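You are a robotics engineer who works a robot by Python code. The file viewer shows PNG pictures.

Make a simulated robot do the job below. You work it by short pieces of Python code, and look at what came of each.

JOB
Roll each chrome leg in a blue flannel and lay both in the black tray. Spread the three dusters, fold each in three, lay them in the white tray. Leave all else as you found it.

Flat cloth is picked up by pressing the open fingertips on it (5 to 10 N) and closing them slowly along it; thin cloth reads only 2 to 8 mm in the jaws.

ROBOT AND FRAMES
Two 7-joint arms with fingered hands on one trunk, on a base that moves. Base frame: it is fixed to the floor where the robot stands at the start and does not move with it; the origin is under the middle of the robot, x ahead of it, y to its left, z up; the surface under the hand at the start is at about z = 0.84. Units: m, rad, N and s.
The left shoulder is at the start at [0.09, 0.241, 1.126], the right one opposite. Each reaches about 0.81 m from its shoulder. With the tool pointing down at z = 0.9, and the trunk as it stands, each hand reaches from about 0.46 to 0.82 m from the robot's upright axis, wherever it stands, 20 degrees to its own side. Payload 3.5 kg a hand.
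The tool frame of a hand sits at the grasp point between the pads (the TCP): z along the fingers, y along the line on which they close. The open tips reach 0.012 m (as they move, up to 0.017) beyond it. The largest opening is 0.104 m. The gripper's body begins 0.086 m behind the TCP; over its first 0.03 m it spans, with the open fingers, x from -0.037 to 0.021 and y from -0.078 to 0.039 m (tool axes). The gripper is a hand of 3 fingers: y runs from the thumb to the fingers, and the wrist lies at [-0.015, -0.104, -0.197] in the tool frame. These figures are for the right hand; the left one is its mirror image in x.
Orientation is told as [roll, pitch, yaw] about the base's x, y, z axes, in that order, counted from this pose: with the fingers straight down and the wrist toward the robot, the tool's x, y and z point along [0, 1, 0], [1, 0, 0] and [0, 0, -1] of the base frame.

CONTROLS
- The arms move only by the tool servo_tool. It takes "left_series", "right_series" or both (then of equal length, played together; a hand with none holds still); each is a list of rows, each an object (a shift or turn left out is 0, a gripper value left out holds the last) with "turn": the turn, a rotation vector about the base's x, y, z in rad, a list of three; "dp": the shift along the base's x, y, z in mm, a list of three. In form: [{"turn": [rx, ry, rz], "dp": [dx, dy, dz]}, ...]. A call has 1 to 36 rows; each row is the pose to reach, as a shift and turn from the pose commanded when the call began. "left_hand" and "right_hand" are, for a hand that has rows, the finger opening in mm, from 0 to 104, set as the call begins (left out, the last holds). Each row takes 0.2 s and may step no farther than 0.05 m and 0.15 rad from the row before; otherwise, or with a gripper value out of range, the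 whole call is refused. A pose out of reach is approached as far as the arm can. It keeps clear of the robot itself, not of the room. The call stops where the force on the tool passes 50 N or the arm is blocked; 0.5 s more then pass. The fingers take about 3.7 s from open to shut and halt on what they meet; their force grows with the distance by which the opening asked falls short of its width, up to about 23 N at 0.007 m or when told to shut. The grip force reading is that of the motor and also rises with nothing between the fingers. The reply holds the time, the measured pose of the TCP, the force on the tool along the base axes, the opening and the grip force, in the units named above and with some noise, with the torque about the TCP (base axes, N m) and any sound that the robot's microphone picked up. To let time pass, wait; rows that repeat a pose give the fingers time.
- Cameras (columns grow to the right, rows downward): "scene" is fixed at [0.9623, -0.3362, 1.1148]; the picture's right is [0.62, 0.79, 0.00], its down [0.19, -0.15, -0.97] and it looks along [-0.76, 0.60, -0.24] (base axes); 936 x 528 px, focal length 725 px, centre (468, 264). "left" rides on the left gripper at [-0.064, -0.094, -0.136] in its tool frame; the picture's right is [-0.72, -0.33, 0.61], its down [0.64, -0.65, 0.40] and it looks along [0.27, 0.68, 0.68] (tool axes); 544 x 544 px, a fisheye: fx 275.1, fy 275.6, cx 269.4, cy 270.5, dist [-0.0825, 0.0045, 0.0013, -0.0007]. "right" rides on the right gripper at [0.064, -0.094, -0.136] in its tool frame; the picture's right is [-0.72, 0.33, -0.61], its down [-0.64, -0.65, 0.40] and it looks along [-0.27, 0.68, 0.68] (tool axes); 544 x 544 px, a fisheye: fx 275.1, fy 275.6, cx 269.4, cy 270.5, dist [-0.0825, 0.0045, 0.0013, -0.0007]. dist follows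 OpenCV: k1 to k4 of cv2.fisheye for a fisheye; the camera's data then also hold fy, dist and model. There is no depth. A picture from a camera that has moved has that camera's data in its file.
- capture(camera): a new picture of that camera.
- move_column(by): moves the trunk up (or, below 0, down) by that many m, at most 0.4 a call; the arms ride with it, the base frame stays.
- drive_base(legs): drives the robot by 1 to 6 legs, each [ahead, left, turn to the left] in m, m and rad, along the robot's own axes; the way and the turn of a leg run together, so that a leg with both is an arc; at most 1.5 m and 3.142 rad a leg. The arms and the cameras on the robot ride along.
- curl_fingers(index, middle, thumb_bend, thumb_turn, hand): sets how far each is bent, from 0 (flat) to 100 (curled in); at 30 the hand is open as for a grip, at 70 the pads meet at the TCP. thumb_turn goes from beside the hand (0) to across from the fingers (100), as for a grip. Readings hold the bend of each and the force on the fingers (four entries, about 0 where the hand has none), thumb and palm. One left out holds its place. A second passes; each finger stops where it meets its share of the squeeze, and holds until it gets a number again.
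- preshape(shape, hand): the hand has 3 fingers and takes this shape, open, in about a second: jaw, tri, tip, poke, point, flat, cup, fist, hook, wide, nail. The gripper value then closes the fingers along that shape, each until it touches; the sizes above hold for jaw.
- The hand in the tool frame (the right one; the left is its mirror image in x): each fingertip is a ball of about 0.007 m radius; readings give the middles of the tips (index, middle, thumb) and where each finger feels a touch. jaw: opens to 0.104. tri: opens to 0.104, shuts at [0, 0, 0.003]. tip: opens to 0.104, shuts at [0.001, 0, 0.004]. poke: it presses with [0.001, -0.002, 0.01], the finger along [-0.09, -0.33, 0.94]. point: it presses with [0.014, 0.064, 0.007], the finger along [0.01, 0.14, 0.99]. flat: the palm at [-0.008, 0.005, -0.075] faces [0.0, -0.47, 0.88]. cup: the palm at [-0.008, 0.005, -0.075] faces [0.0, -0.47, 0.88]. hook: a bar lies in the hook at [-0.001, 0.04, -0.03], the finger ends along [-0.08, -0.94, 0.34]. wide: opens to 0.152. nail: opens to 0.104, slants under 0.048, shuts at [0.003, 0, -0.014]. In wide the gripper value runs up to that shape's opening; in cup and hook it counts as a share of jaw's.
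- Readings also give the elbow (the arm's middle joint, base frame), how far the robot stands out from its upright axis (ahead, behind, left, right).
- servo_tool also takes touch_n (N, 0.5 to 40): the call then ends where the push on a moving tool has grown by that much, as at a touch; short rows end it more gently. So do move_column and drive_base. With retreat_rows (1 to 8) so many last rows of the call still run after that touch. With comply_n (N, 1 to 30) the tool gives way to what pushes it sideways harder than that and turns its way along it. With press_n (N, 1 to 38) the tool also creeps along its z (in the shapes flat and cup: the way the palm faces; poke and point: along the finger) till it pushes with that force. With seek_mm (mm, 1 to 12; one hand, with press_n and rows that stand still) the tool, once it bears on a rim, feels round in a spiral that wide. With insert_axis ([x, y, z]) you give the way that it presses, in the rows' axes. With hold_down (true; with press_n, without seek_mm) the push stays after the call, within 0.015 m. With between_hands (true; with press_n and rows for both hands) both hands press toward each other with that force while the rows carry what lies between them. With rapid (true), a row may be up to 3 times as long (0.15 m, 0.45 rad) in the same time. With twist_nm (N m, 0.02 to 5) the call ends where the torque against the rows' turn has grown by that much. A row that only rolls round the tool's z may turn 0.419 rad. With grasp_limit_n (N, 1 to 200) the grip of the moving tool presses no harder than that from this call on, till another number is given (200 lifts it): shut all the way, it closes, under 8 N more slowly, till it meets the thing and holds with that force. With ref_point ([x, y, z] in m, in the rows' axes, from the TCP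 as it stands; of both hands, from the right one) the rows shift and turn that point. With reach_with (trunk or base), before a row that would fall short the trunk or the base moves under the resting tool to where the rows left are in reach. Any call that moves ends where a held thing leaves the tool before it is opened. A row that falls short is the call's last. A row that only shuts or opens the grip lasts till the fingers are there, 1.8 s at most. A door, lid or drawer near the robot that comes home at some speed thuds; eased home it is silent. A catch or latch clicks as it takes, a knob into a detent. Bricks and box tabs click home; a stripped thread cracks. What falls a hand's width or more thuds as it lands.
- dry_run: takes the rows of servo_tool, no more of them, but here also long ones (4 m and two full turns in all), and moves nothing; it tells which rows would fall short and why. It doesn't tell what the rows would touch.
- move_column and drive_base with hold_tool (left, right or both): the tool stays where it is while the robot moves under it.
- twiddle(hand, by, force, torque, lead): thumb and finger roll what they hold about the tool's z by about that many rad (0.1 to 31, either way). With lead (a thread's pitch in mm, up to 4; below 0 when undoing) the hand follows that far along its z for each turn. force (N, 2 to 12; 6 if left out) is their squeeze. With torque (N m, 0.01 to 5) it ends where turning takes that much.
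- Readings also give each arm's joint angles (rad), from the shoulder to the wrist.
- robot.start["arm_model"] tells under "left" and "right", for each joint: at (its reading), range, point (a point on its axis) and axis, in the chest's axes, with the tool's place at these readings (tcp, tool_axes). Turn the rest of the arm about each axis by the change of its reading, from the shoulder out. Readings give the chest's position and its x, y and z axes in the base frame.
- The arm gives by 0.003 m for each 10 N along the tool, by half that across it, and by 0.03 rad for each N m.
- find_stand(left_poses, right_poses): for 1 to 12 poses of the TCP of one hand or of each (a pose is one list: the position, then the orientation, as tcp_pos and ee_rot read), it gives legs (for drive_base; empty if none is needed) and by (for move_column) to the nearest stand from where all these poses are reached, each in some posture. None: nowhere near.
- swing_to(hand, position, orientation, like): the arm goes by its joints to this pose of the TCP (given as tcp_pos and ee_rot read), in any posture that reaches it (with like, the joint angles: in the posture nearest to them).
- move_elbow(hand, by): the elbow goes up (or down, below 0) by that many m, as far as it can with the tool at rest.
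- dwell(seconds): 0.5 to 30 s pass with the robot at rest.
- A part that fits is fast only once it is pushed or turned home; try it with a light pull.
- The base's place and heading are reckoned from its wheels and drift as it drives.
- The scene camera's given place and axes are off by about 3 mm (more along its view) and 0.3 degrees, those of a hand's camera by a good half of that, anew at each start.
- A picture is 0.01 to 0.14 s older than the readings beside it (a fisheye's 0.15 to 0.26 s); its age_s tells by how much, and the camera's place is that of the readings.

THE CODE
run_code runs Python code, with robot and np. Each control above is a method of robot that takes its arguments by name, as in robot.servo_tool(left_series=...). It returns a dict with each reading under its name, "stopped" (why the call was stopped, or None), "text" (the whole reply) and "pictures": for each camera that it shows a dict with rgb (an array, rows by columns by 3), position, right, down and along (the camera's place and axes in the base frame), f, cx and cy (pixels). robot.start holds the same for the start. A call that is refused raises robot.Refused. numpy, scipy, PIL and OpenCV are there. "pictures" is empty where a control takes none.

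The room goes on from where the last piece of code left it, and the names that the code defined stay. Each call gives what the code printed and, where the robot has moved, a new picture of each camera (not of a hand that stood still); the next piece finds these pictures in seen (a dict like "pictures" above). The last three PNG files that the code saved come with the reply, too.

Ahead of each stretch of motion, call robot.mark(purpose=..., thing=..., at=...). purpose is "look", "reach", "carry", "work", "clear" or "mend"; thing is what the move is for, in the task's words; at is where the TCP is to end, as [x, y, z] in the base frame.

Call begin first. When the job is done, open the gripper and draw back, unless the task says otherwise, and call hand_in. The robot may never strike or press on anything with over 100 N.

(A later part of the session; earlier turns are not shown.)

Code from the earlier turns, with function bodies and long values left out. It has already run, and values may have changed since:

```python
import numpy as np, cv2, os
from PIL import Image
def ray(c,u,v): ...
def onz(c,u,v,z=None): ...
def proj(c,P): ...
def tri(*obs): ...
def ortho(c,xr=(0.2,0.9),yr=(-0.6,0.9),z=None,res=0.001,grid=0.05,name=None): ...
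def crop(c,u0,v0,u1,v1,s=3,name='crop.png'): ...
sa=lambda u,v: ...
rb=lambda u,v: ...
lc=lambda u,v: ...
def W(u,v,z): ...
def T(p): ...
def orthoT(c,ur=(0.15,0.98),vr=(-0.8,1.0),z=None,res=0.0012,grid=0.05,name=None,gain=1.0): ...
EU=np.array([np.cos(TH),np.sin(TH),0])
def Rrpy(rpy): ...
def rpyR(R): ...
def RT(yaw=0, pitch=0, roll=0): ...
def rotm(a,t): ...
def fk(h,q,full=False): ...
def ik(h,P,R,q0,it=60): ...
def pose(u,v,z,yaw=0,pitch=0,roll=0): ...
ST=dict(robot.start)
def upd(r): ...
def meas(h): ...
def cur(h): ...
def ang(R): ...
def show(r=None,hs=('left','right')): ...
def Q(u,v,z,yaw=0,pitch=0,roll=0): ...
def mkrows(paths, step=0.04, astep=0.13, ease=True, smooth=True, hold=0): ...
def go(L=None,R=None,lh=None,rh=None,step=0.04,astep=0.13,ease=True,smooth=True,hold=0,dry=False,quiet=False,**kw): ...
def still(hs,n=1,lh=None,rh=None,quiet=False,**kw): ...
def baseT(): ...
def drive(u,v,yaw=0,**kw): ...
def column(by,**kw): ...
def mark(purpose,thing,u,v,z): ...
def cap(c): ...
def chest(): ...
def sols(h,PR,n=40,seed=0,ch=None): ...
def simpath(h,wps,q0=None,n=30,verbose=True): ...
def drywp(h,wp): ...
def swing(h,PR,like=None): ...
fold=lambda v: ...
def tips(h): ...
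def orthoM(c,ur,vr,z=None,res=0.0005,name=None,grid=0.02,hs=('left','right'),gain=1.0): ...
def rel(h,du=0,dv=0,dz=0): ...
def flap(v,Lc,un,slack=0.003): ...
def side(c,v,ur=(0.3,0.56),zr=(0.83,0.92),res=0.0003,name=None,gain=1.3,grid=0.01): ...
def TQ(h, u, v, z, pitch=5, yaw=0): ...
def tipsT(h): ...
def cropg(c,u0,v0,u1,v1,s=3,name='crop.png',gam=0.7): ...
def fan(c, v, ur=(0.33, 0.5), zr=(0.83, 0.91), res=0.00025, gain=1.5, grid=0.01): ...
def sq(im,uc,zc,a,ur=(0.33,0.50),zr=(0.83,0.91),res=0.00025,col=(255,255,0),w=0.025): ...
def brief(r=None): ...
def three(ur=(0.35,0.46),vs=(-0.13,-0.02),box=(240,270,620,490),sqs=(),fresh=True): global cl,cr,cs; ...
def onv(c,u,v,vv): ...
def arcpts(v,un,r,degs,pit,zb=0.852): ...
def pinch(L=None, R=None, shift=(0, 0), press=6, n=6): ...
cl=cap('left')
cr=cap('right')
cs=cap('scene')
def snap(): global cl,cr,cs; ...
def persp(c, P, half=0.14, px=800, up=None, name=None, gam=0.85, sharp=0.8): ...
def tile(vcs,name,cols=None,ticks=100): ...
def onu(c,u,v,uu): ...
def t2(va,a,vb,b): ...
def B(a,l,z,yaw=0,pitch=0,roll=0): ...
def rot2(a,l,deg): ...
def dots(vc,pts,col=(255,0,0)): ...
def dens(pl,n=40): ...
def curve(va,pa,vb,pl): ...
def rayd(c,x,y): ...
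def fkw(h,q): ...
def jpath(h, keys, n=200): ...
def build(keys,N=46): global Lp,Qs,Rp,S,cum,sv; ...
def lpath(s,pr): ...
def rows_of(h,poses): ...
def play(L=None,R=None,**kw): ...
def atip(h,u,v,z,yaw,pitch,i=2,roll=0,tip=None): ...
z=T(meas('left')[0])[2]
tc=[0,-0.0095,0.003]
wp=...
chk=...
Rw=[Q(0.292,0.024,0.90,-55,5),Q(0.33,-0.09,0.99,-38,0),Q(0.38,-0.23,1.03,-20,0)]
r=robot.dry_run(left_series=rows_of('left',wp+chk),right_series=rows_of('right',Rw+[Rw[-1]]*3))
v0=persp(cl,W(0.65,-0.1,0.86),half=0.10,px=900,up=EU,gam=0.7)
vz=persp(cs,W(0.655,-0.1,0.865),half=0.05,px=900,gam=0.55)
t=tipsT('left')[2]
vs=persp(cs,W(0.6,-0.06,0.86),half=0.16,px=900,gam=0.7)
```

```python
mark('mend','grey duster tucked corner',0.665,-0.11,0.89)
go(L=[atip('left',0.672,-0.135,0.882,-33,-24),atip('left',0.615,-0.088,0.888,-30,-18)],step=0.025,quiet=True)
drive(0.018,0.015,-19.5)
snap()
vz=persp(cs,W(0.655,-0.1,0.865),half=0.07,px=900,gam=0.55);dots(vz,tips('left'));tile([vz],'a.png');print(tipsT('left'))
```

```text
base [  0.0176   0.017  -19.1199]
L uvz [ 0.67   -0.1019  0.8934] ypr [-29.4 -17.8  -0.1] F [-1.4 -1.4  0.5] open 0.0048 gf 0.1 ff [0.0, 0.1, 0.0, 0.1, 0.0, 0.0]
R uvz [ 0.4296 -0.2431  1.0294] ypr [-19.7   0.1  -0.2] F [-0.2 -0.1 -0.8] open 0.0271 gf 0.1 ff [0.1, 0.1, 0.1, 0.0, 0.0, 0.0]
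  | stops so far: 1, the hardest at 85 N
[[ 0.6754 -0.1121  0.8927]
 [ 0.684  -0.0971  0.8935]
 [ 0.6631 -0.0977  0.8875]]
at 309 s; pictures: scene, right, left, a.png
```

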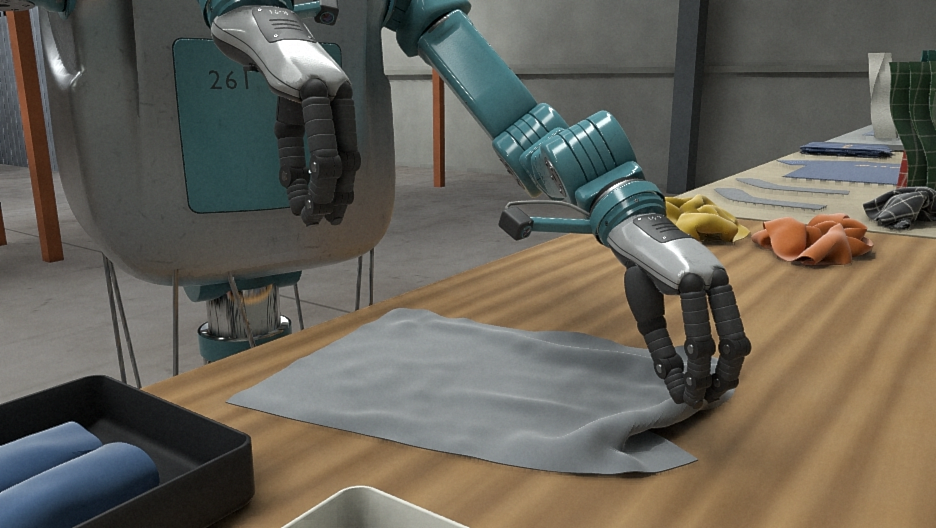

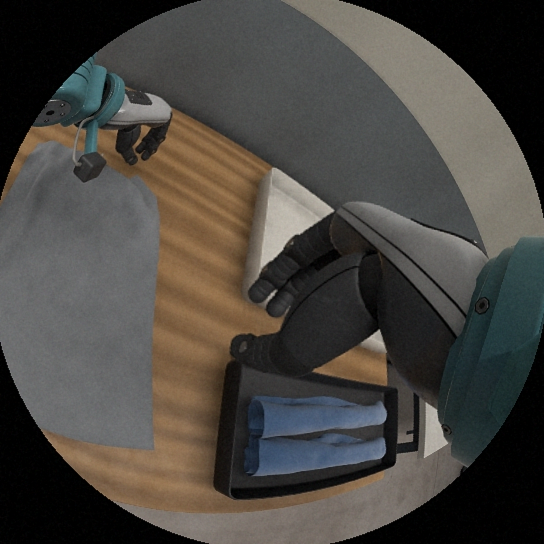

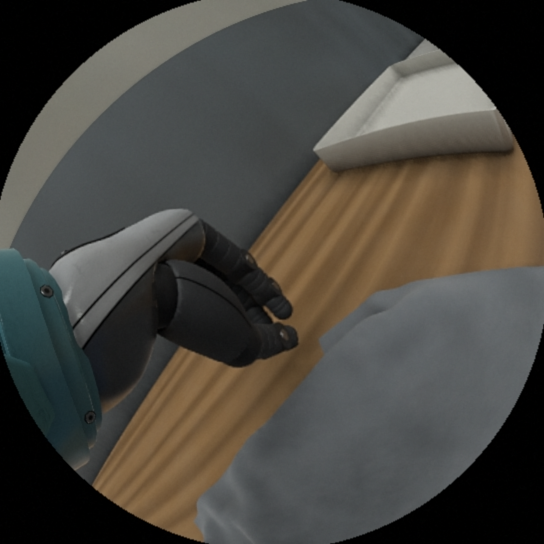

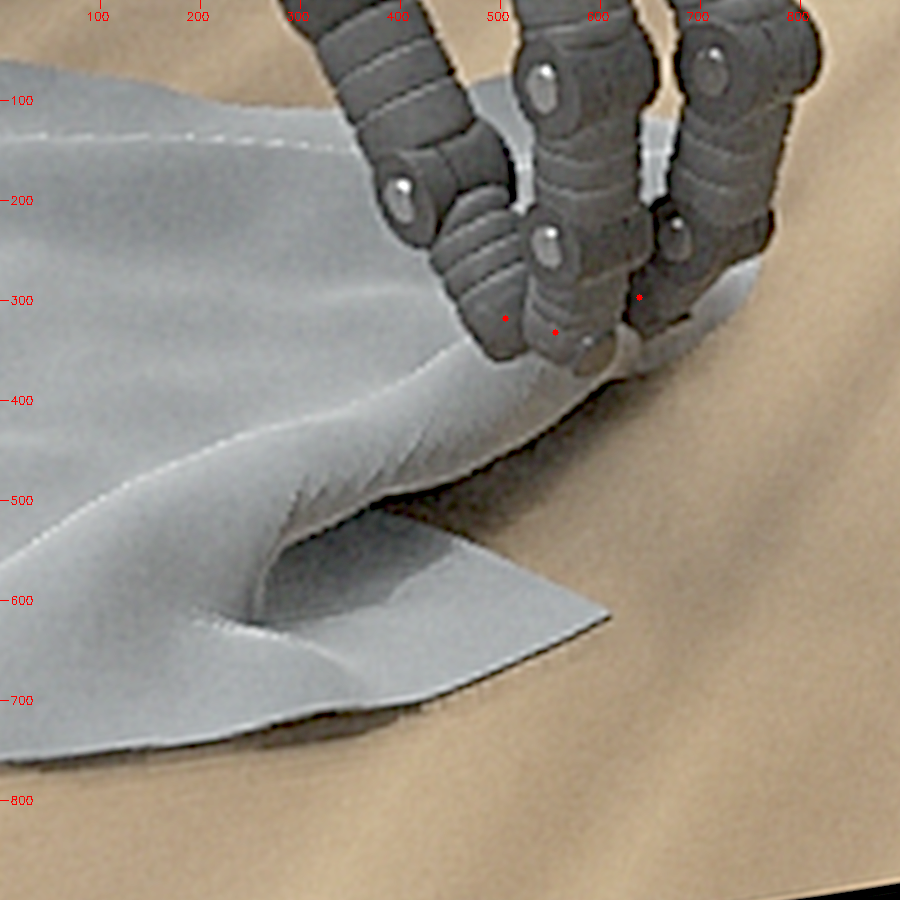

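```python
D=T(onz(vz,610,617,0.846));c0=T(onz(vz,495,620,0.846));print(D,c0,T(onz(vz,420,705,0.846)),T(onz(vz,450,530,0.846)))
c0=c0+[-0.001,0.003,0]
wp=[atip('left',c0[0],c0[1],0.8515,-30,-16)]
w2=[atip('left',c0[0]+0.014,c0[1]-0.022,0.851,-33,-18),atip('left',0.692,-0.163,0.851,-38,-20)]
s=drywp('left',wp+w2+[atip('left',0.70,-0.17,0.843,-38,-20)]);print(s)
if s.startswith('every'):
    mark('mend','grey duster tucked corner',0.70,-0.168,0.857)
    go(L=wp,step=0.014,quiet=True)
    still(['left'],2,press_n=5,quiet=True)
    t=tipsT('left')[2];print(t)
    go(L=[atip('left',c0[0]+0.015,c0[1]-0.022,t[2],-33,-18),atip('left',0.692,-0.163,t[2],-38,-20)],step=0.010,press_n=5)
    print(tipsT('left'))
snap()
vs=persp(cs,W(0.6,-0.06,0.86),half=0.16,px=900,gam=0.7);tile([vs],'a.png')
Image.fromarray(np.hstack([orthoM(c,(0.2,0.75),(-0.32,0.16),z=0.846,res=0.0008,grid=0.05) for c in(cl,cr,cs)])).save('b.png')
```

```text
[ 0.6844 -0.1109  0.846 ] [ 0.668  -0.1174  0.846 ] [ 0.6657 -0.1462  0.846 ] [ 0.6518 -0.0903  0.846 ]
every row is in reach
[ 0.6674 -0.1156  0.8523]
L uvz [ 0.6964 -0.1675  0.8593] ypr [-38.  -19.4  -0.2] F [-1.1 -0.4  1.7] open 0.003 gf 0.1 ff [0.0, 0.0, 0.0, 0.0, 0.0, 0.1]
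  | left joints allow a turn about the tool's z of: [0.175, -0.873]
  | stops so far: 1, the hardest at 85 N
[[ 0.7002 -0.1784  0.8589]
 [ 0.7109 -0.1648  0.8596]
 [ 0.6898 -0.1619  0.8517]]
at 314 s; pictures: scene, left, a.png, b.png
```

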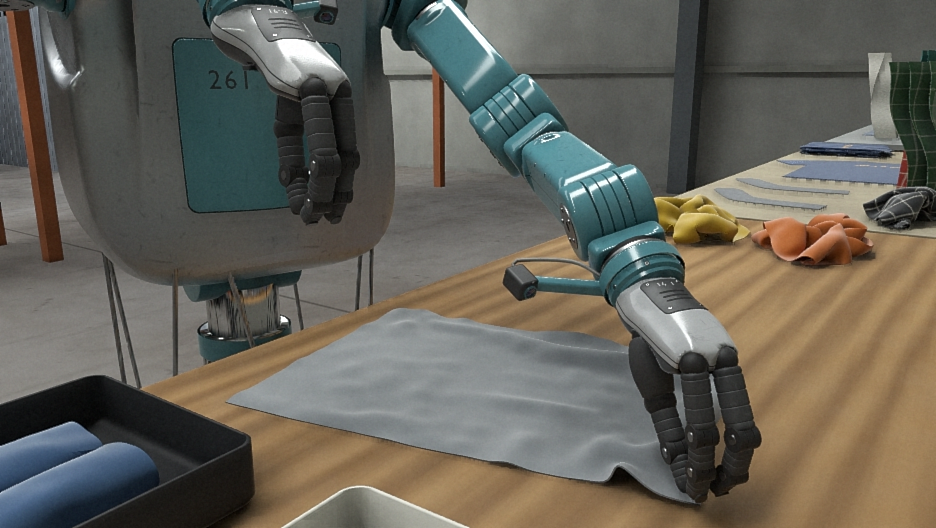

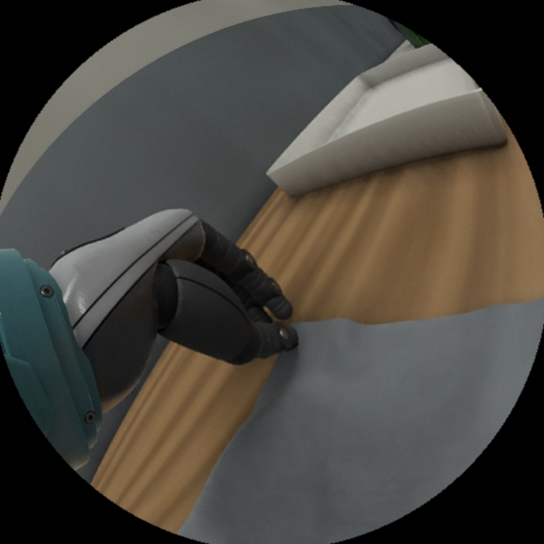

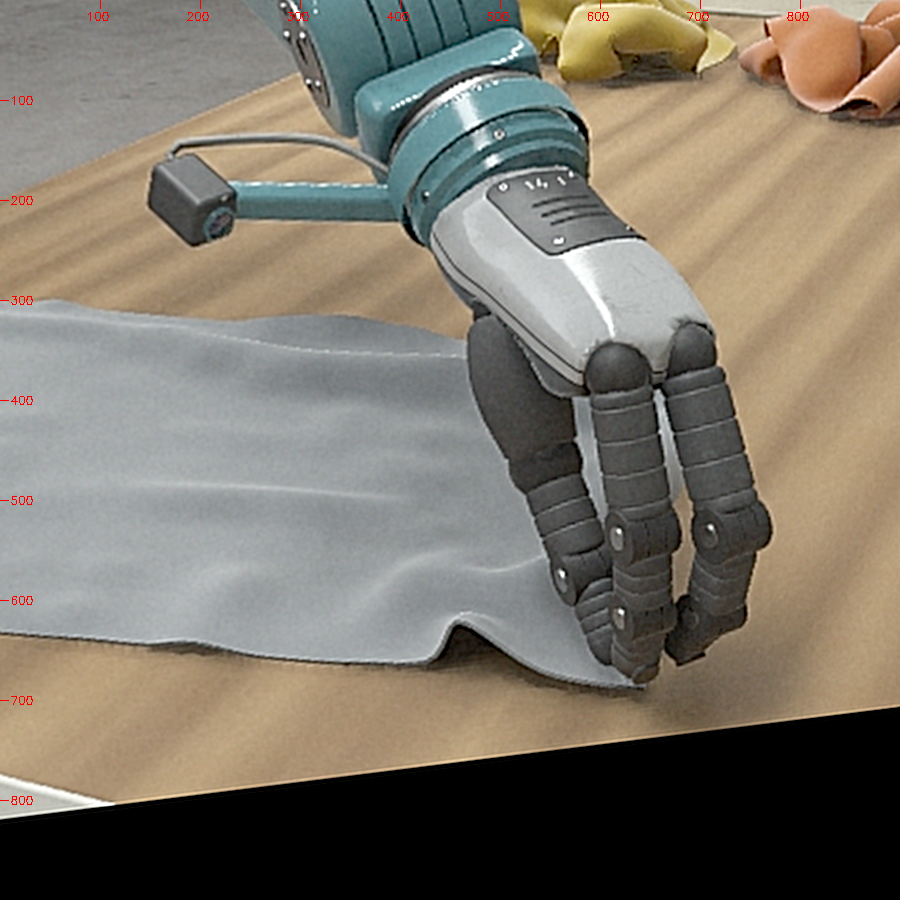

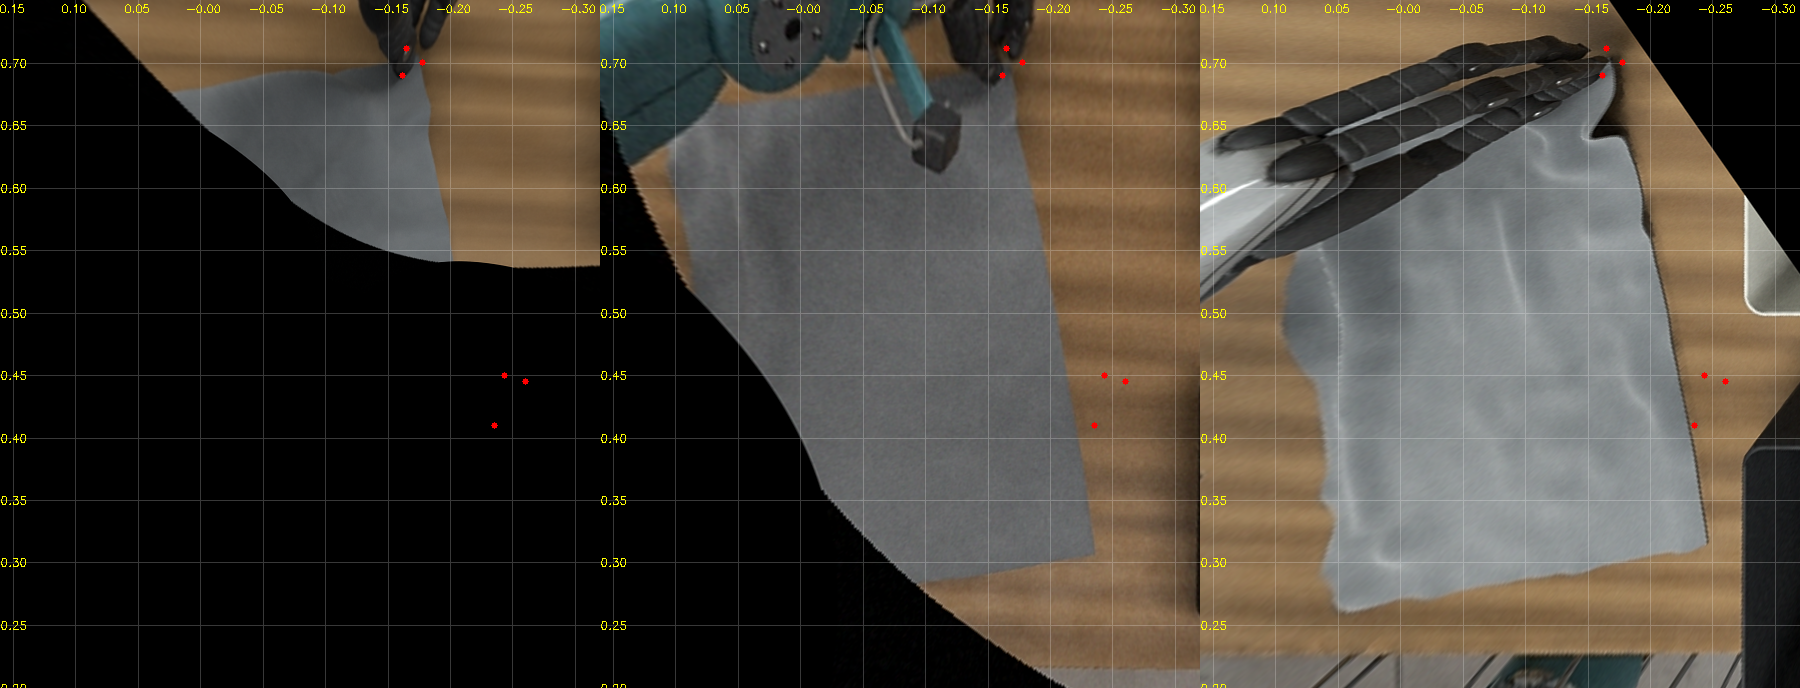

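```python
t=tipsT('left')[2]
w=[atip('left',0.703,-0.159,0.8505,-35,-26)];print(drywp('left',w))
mark('work','grey duster',0.708,-0.163,0.858)
go(L=w,step=0.005,ease=False,press_n=4)
mark('reach','orange duster',0.55,0.83,1.06)
go(L=[rel('left',-0.008,0.004,0.035),B(0.62,0.08,0.99,-5,-12),B(0.55,0.17,1.06,0,-5)],R=[rel('right',0.01,0.003,0.003),B(0.50,-0.12,1.05,0,-3),B(0.56,-0.14,1.06,0,-5)],lh=50,rh=50)
snap()
Image.fromarray(np.hstack([orthoM(c,(0.2,0.75),(-0.32,0.16),z=0.846,res=0.0008,grid=0.05) for c in(cl,cr,cs)])).save('b.png')
drive(0.0,0.66,0)
snap()
Po=W(0.63,0.71,0.87)
v0=persp(cl,Po,half=0.15,px=950,gam=0.8);v1=persp(cr,Po,half=0.15,px=950,gam=0.8);tile([v0,v1],'a.png')
v2=persp(cs,Po,half=0.15,px=900,gam=0.8);tile([v2],'c.png')
```

```text
every row is in reach
L uvz [ 0.7092 -0.1635  0.8589] ypr [-35.  -26.2   0. ] F [-2.2 -2.5  2.4] open 0.0039 gf 0.0 ff [0.0, 0.1, 0.1, 0.0, 0.8, 0.0]
  | left joints allow a turn about the tool's z of: [0.175, -0.873]
  | stops so far: 1, the hardest at 85 N
L uvz [ 0.5936 -0.003   1.0595] ypr [-19.2  -5.    0.1] F [ 0.  -0.6  0.4] open 0.0499 gf 0.1 ff [0.0, 0.0, 0.0, 0.0, 0.0, 0.1]
R uvz [ 0.5005 -0.2992  1.06  ] ypr [-19.2  -4.8  -0.1] F [-0.1 -0.5 -1.3] open 0.0495 gf 0.0 ff [0.0, 0.0, 0.1, 0.0, 0.0, 0.0]
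  | left joints allow a turn about the tool's z of: [2.618, -2.443]
  | right joints allow a turn about the tool's z of: [2.269, -2.443]
  | stops so far: 1, the hardest at 85 N
base [ 0.0026  0.6756 -0.0404]
L uvz [0.5518 0.8414 1.0592] ypr [-0.3 -4.9  0.1] F [ 0.1 -0.2  1. ] open 0.0499 gf 0.2 ff [0.0, 0.0, 0.0, 0.1, 0.1, 0.1]
R uvz [0.5605 0.5312 1.0594] ypr [-0.3 -4.8 -0.1] F [ 0.2 -0.1 -0.7] open 0.0495 gf 0.0 ff [0.0, 0.0, 0.0, 0.0, 0.1, 0.0]
  | stops so far: 1, the hardest at 85 N
at 321 s; pictures: scene, right, left, b.png, a.png, c.png
```

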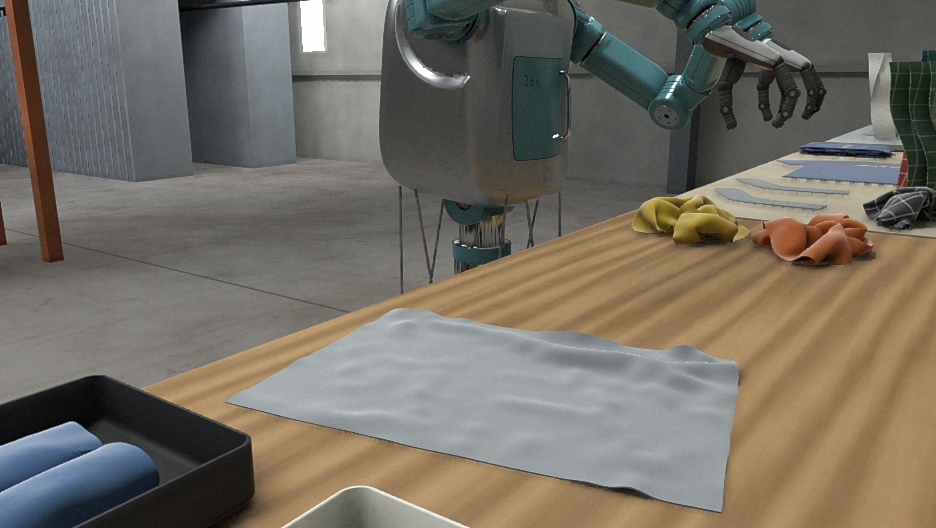

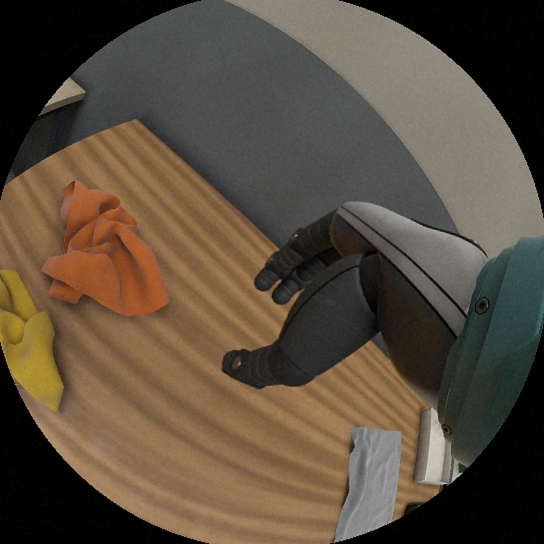

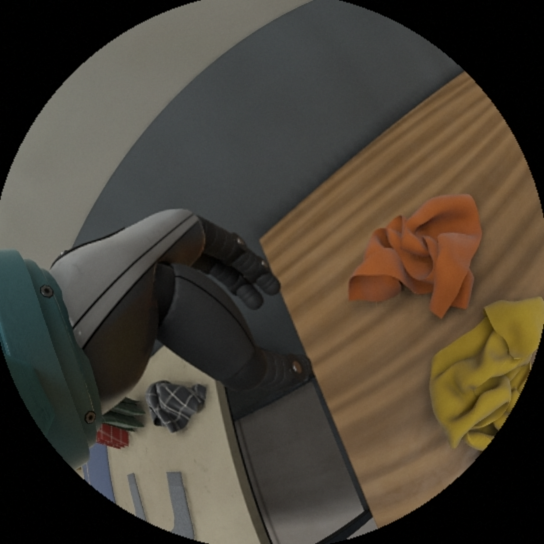

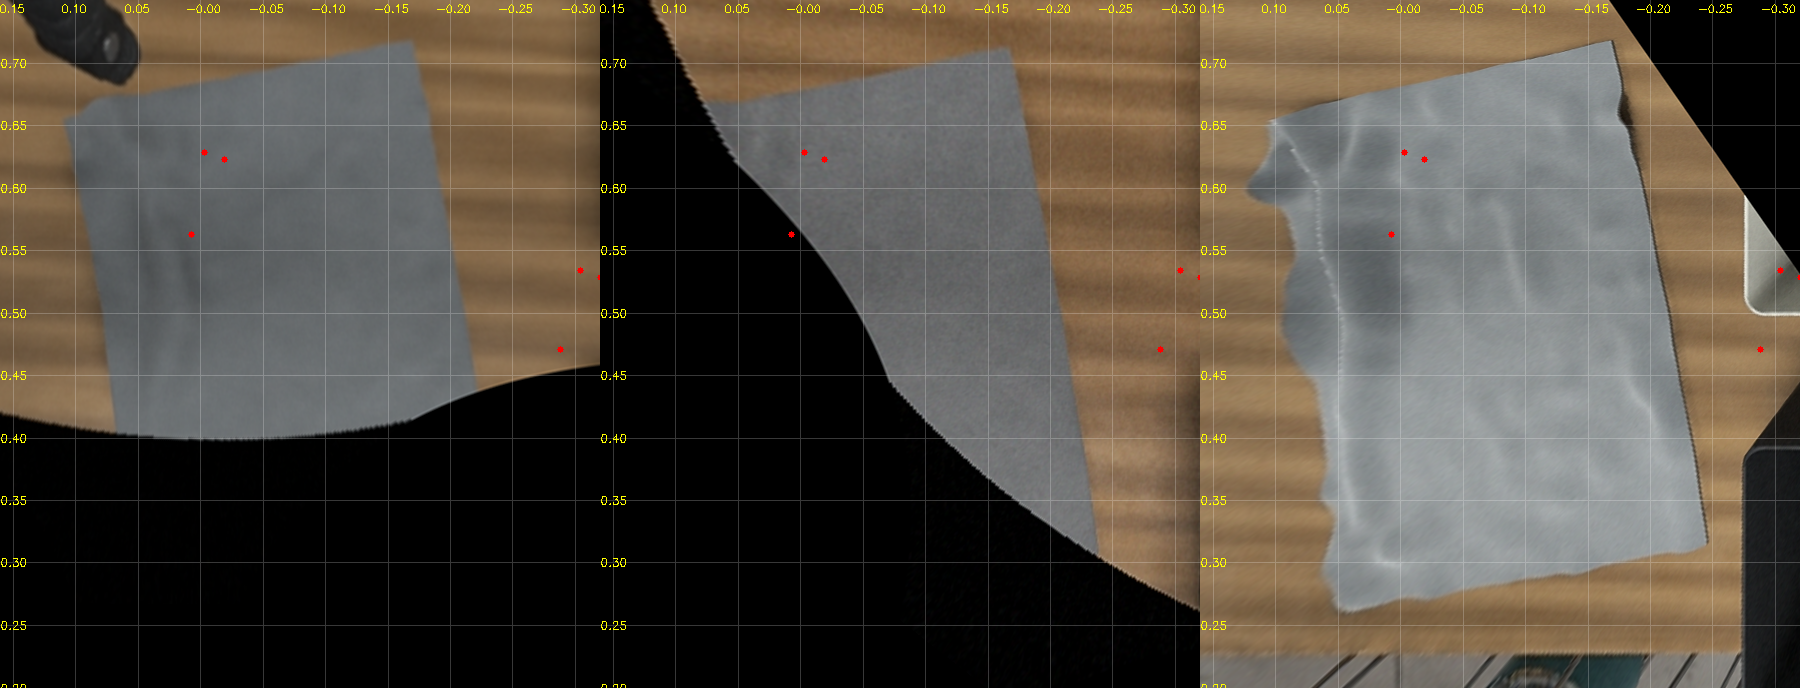

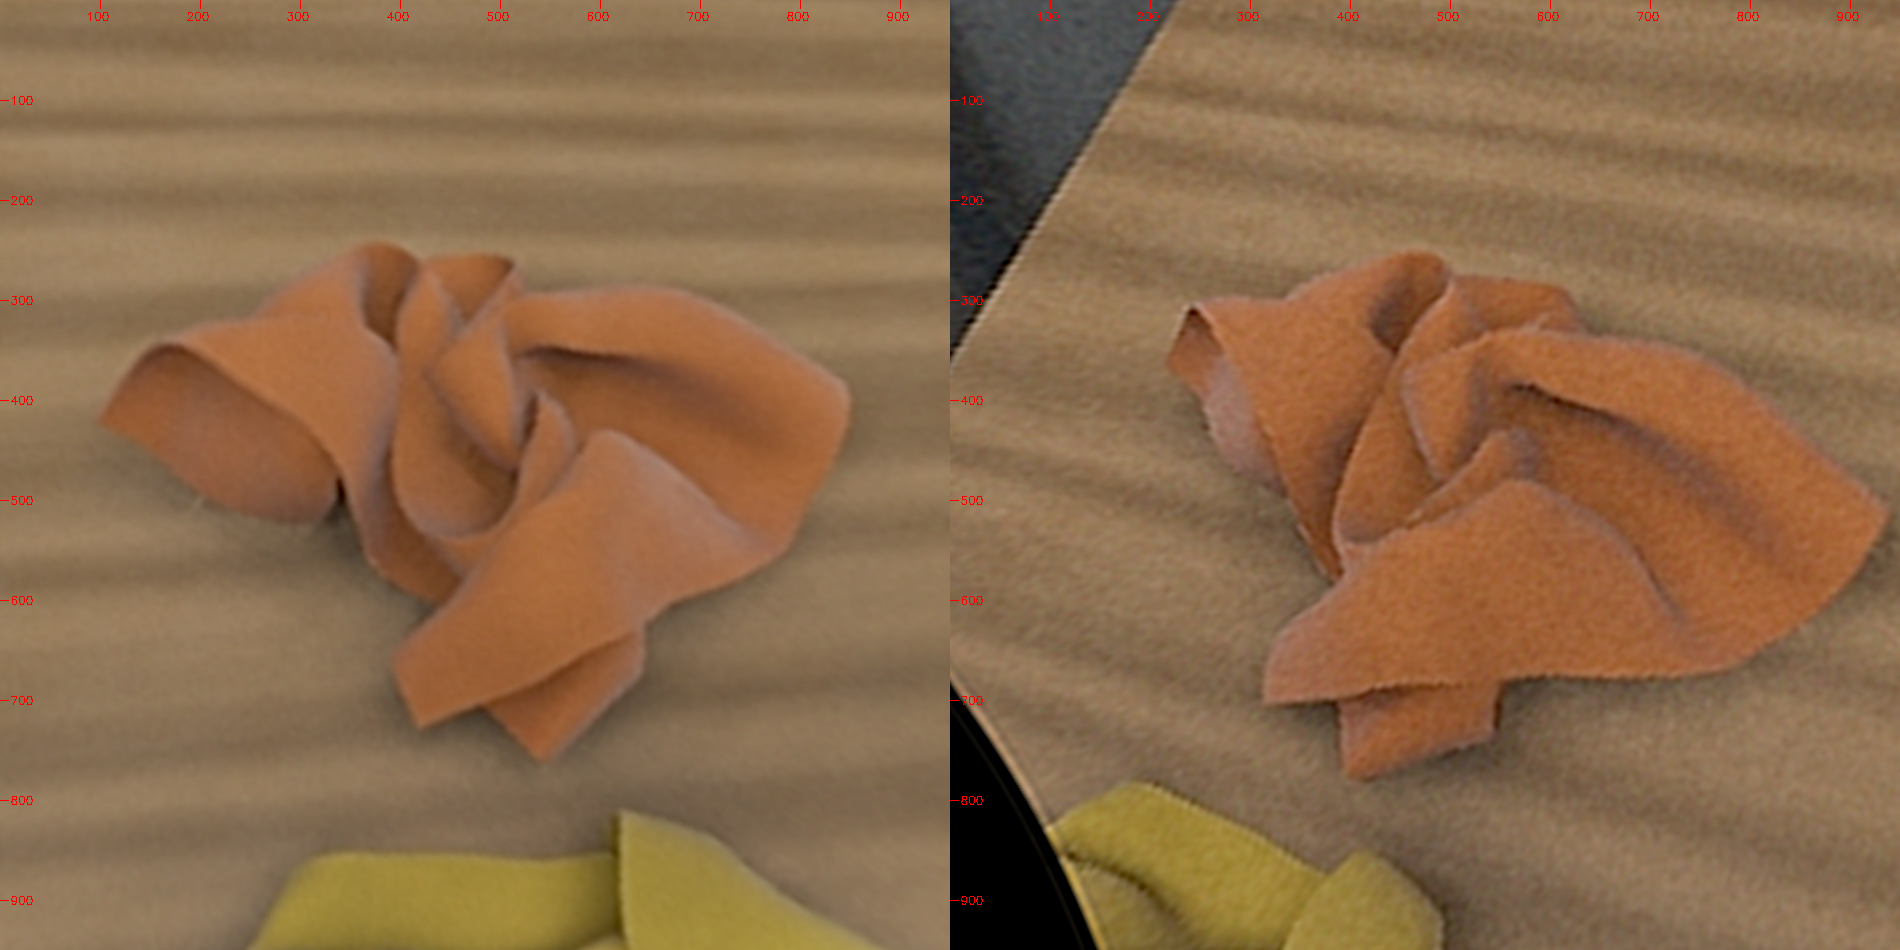

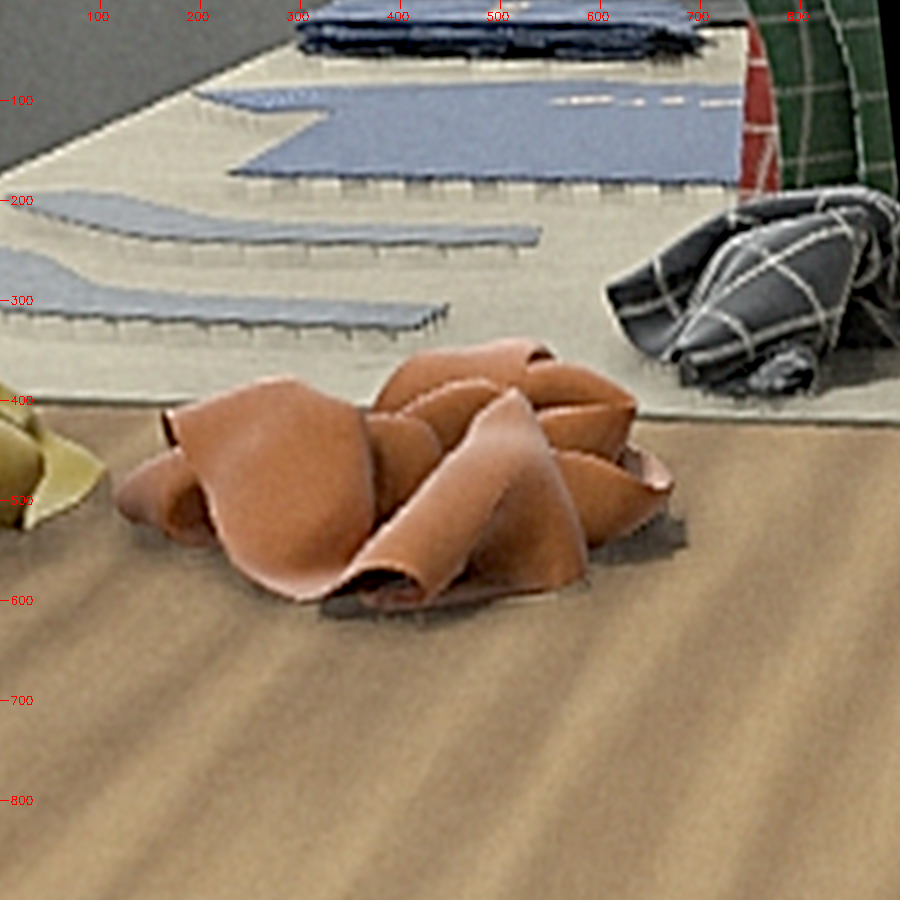

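```python
for n,a,b in [('corner',(100,418),(217,360)),('arch',(172,343),(243,305)),('fold R',(848,400),(938,512)),('f2',(420,727),(317,703)),('f3',(540,765),(410,780)),('f4',(645,670),(545,735)),('top',(612,432),(572,482)),('x',(340,482),(335,490))]:
    print(n,t2(v0,a,v1,b))
Pc=W(0.65,0.82,0.87)
w0=persp(cl,Pc,half=0.07,px=900,gam=0.7);w1=persp(cr,Pc,half=0.07,px=900,gam=0.7);tile([w0,w1],'a.png')
Py=W(0.42,0.72,0.87)
w2=persp(cl,Py,half=0.15,px=900,up=EU,gam=0.8);w3=persp(cr,Py,half=0.15,px=900,up=EU,gam=0.8);tile([w2,w3],'b.png')
Pc=W(0.56,0.71,0.87)
w4=persp(cl,Pc,half=0.07,px=900,gam=0.7);w5=persp(cr,Pc,half=0.07,px=900,gam=0.7);tile([w4,w5],'c.png')
```

```text
corner (array([0.6685, 0.8246, 0.8589]), [0.0028, 0.0028])
arch (array([0.6662, 0.798 , 0.898 ]), [0.0027, 0.0027])
fold R (array([0.6481, 0.5725, 0.8636]), [0.0003, 0.0003])
f2 (array([0.5529, 0.7386, 0.8575]), [0.0024, 0.0024])
f3 (array([0.5387, 0.7049, 0.8513]), [0.0021, 0.0021])
f4 (array([0.5598, 0.6686, 0.8583]), [0.0029, 0.0029])
top (array([0.621 , 0.6725, 0.8974]), [0.0027, 0.0027])
x (array([0.6201, 0.7525, 0.877 ]), [0.0071, 0.0071])
at 321 s; pictures: a.png, b.png, c.png
```

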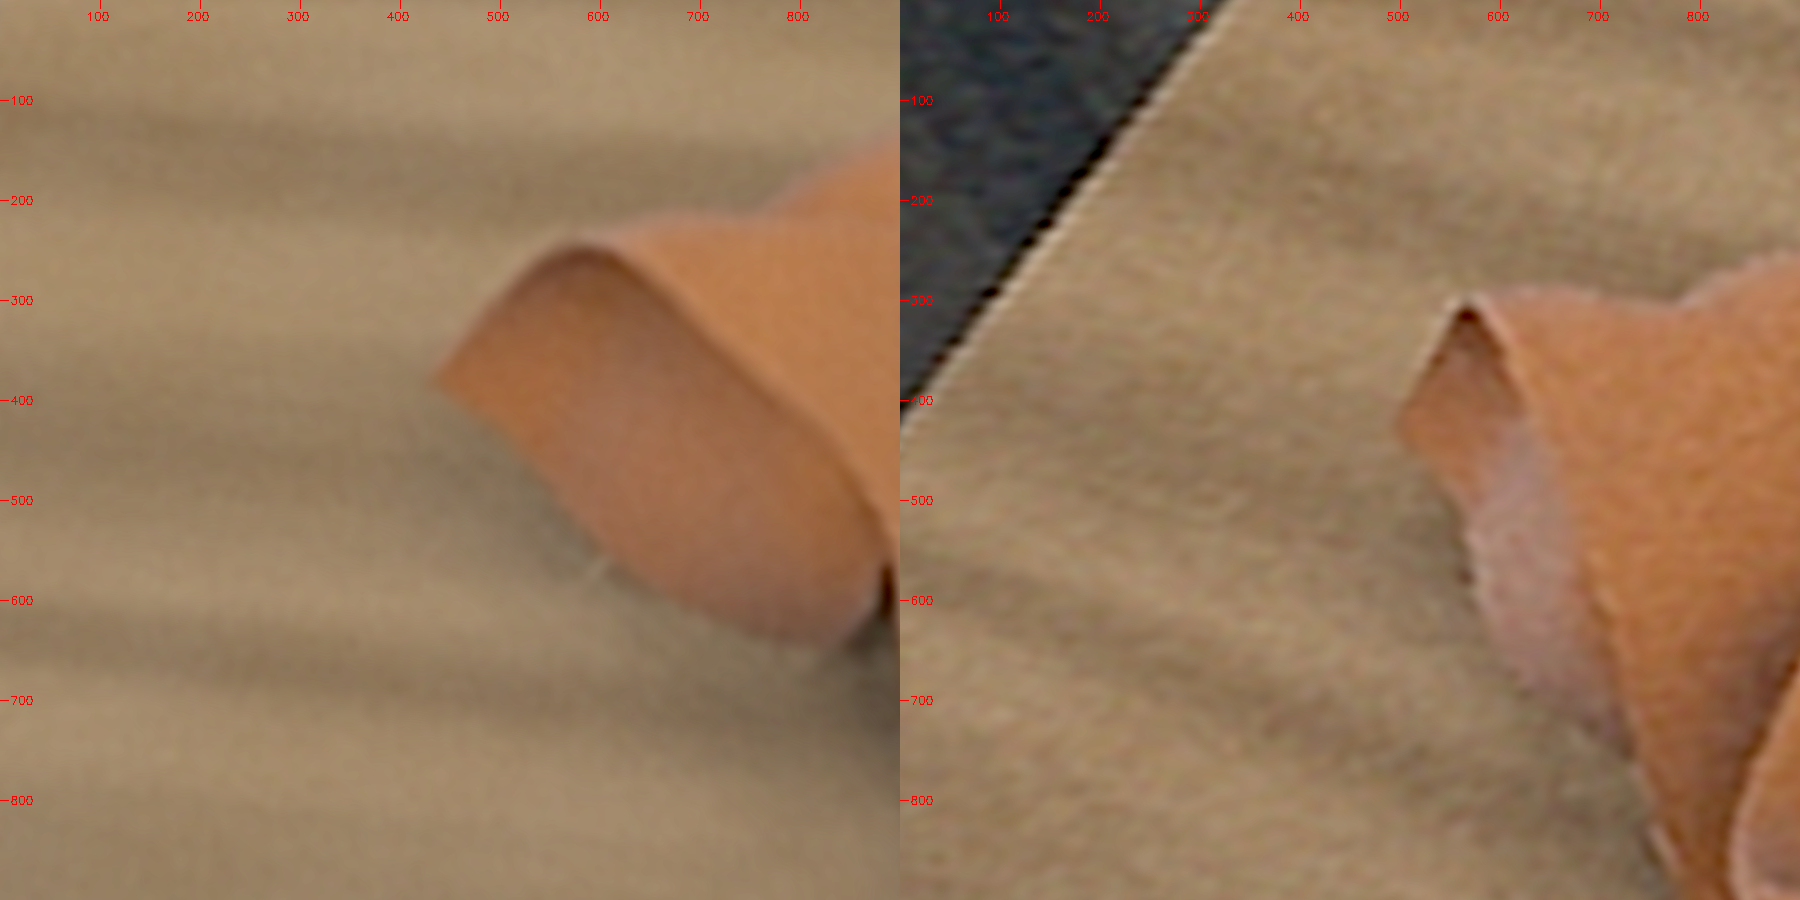

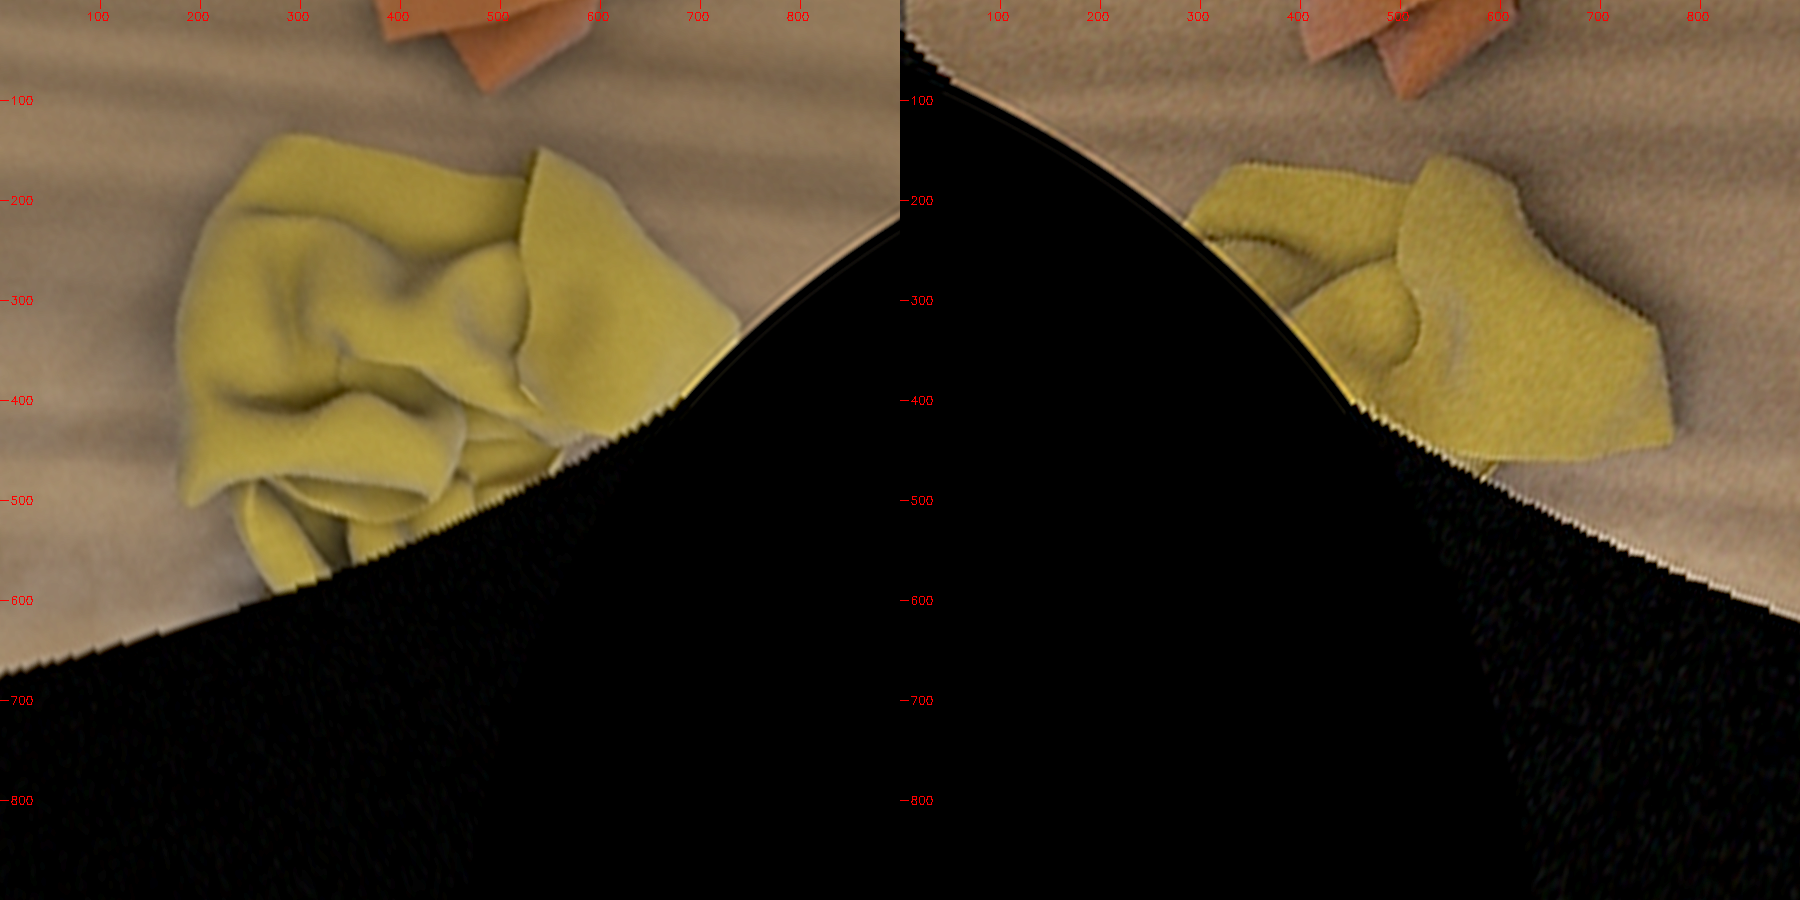

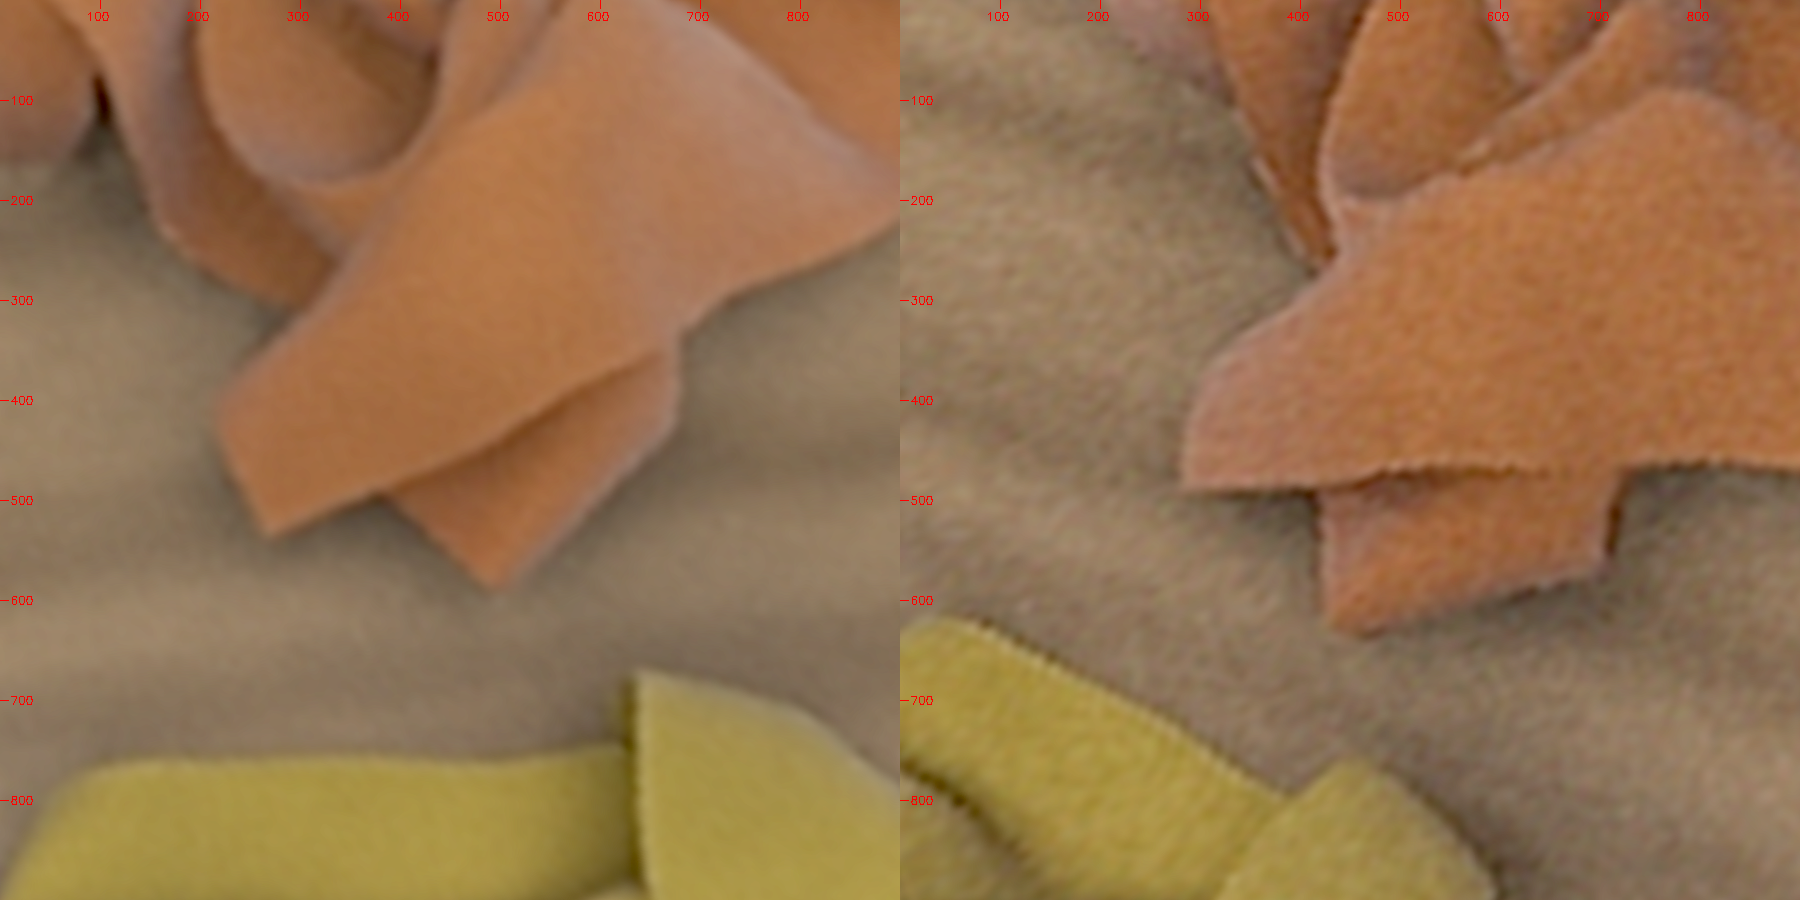

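```python
curve(w0,[(480,320),(530,270),(490,425),(540,490),(600,570),(700,625)],w1,[(497,425),(520,375),(555,310),(570,300)]) 
print();curve(w0,[(490,425),(540,490),(600,570),(700,625)],w1,[(497,425),(520,460),(565,510),(572,600),(605,680),(680,730),(730,755)])
print(t2(w0,(432,380),w1,(497,428)))
print(ST['left_joint angles'],T(ST['left_elbow']),ST['right_joint angles'],T(ST['right_elbow']))
wp=[Q(0.63,0.85,0.97,-22,-3),Q(0.675,0.843,0.885,-33,0),Q(0.672,0.832,0.869,-33,0),Q(0.659,0.807,0.866,-33,0)]
print(drywp('left',wp));simpath('left',wp)
```

```text
(480, 320) [542. 335.] [0.6761 0.8179 0.8687] 0.0
(530, 270) [570. 300.] [0.677  0.8095 0.88  ] 0.0018
(490, 425) [497. 425.] [0.6553 0.8142 0.8708] 0.0014
(540, 490) [497. 425.] [0.6421 0.8045 0.8826] 0.0108
(600, 570) [497. 425.] [0.6265 0.7932 0.8974] 0.0214
(700, 625) [497. 425.] [0.6098 0.7783 0.9188] 0.0265

(490, 425) [504. 436.] [0.6566 0.8145 0.8675] 0.0
(540, 490) [566. 517.] [0.6548 0.8069 0.8519] 0.0002
(600, 570) [572. 600.] [0.6387 0.796  0.8552] 0.0
(700, 625) [598. 664.] [0.6235 0.7799 0.8666] 0.0001
(array([0.6687, 0.8258, 0.8561]), [0.0031, 0.0031])
[0.948, 0.41, -0.562, 1.936, 0.417, -1.791, 0.658] [0.2867 1.0197 1.069 ] [1.833, 0.651, -1.744, 1.862, 0.956, -1.244, 1.356] [0.3098 0.2713 1.274 ]
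every row is in reach
[0.63 0.85 0.97] [ 0.96  0.4  -0.58  1.42  0.67 -1.28  0.11] elbow [0.2884 1.0167 1.0706] err 0.0001
[0.675 0.843 0.885] [ 1.09  0.22 -0.61  0.77  0.86 -1.01 -0.4 ] elbow [0.3203 0.9625 1.0944] err 0.0002
[0.672 0.832 0.869] [ 1.07  0.2  -0.62  0.74  0.85 -0.97 -0.4 ] elbow [0.3188 0.9546 1.0892] err 0.0
[0.659 0.807 0.866] [ 1.02  0.19 -0.65  0.86  0.78 -0.99 -0.29] elbow [0.3107 0.953  1.0756] err 0.0
at 321 s; pictures: scene
```

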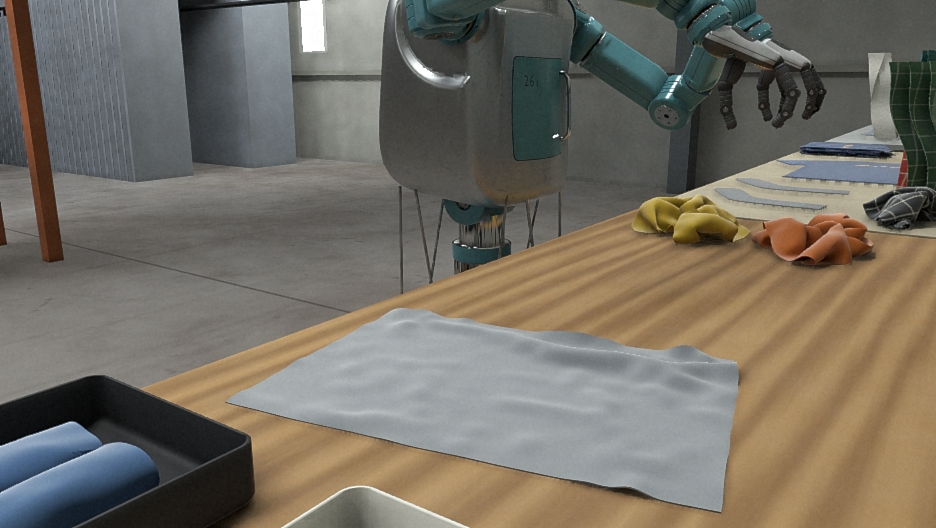

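```python
mark('reach','orange duster corner',0.663,0.806,0.866)
go(L=[Q(0.63,0.85,0.97,-22,-5),Q(0.676,0.846,0.89,-33,-5),Q(0.677,0.842,0.872,-33,-5)],lh=30)
snap()
Pc=W(0.665,0.815,0.868)
w0=persp(cl,Pc,half=0.06,px=900,gam=0.7);w1=persp(cr,Pc,half=0.06,px=900,gam=0.7);dots(w0,tips('left'));dots(w1,tips('left'));tile([w0,w1],'a.png');print(tipsT('left'),T(cl['position']))
```

```text
L uvz [0.6767 0.8434 0.872 ] ypr [-32.7  -5.1  -0.2] F [-0.2 -0.3  0.8] open 0.0301 gf 0.2 ff [0.1, 0.1, 0.0, 0.0, 0.0, 0.0]
  | left joints allow a turn about the tool's z of: [0.175, -1.571]
  | stops so far: 1, the hardest at 85 N
[[0.6926 0.8265 0.8694]
 [0.7009 0.8413 0.8701]
 [0.6569 0.8554 0.8667]] [0.554  0.8484 0.9993]
at 323 s; pictures: scene, left, a.png
```

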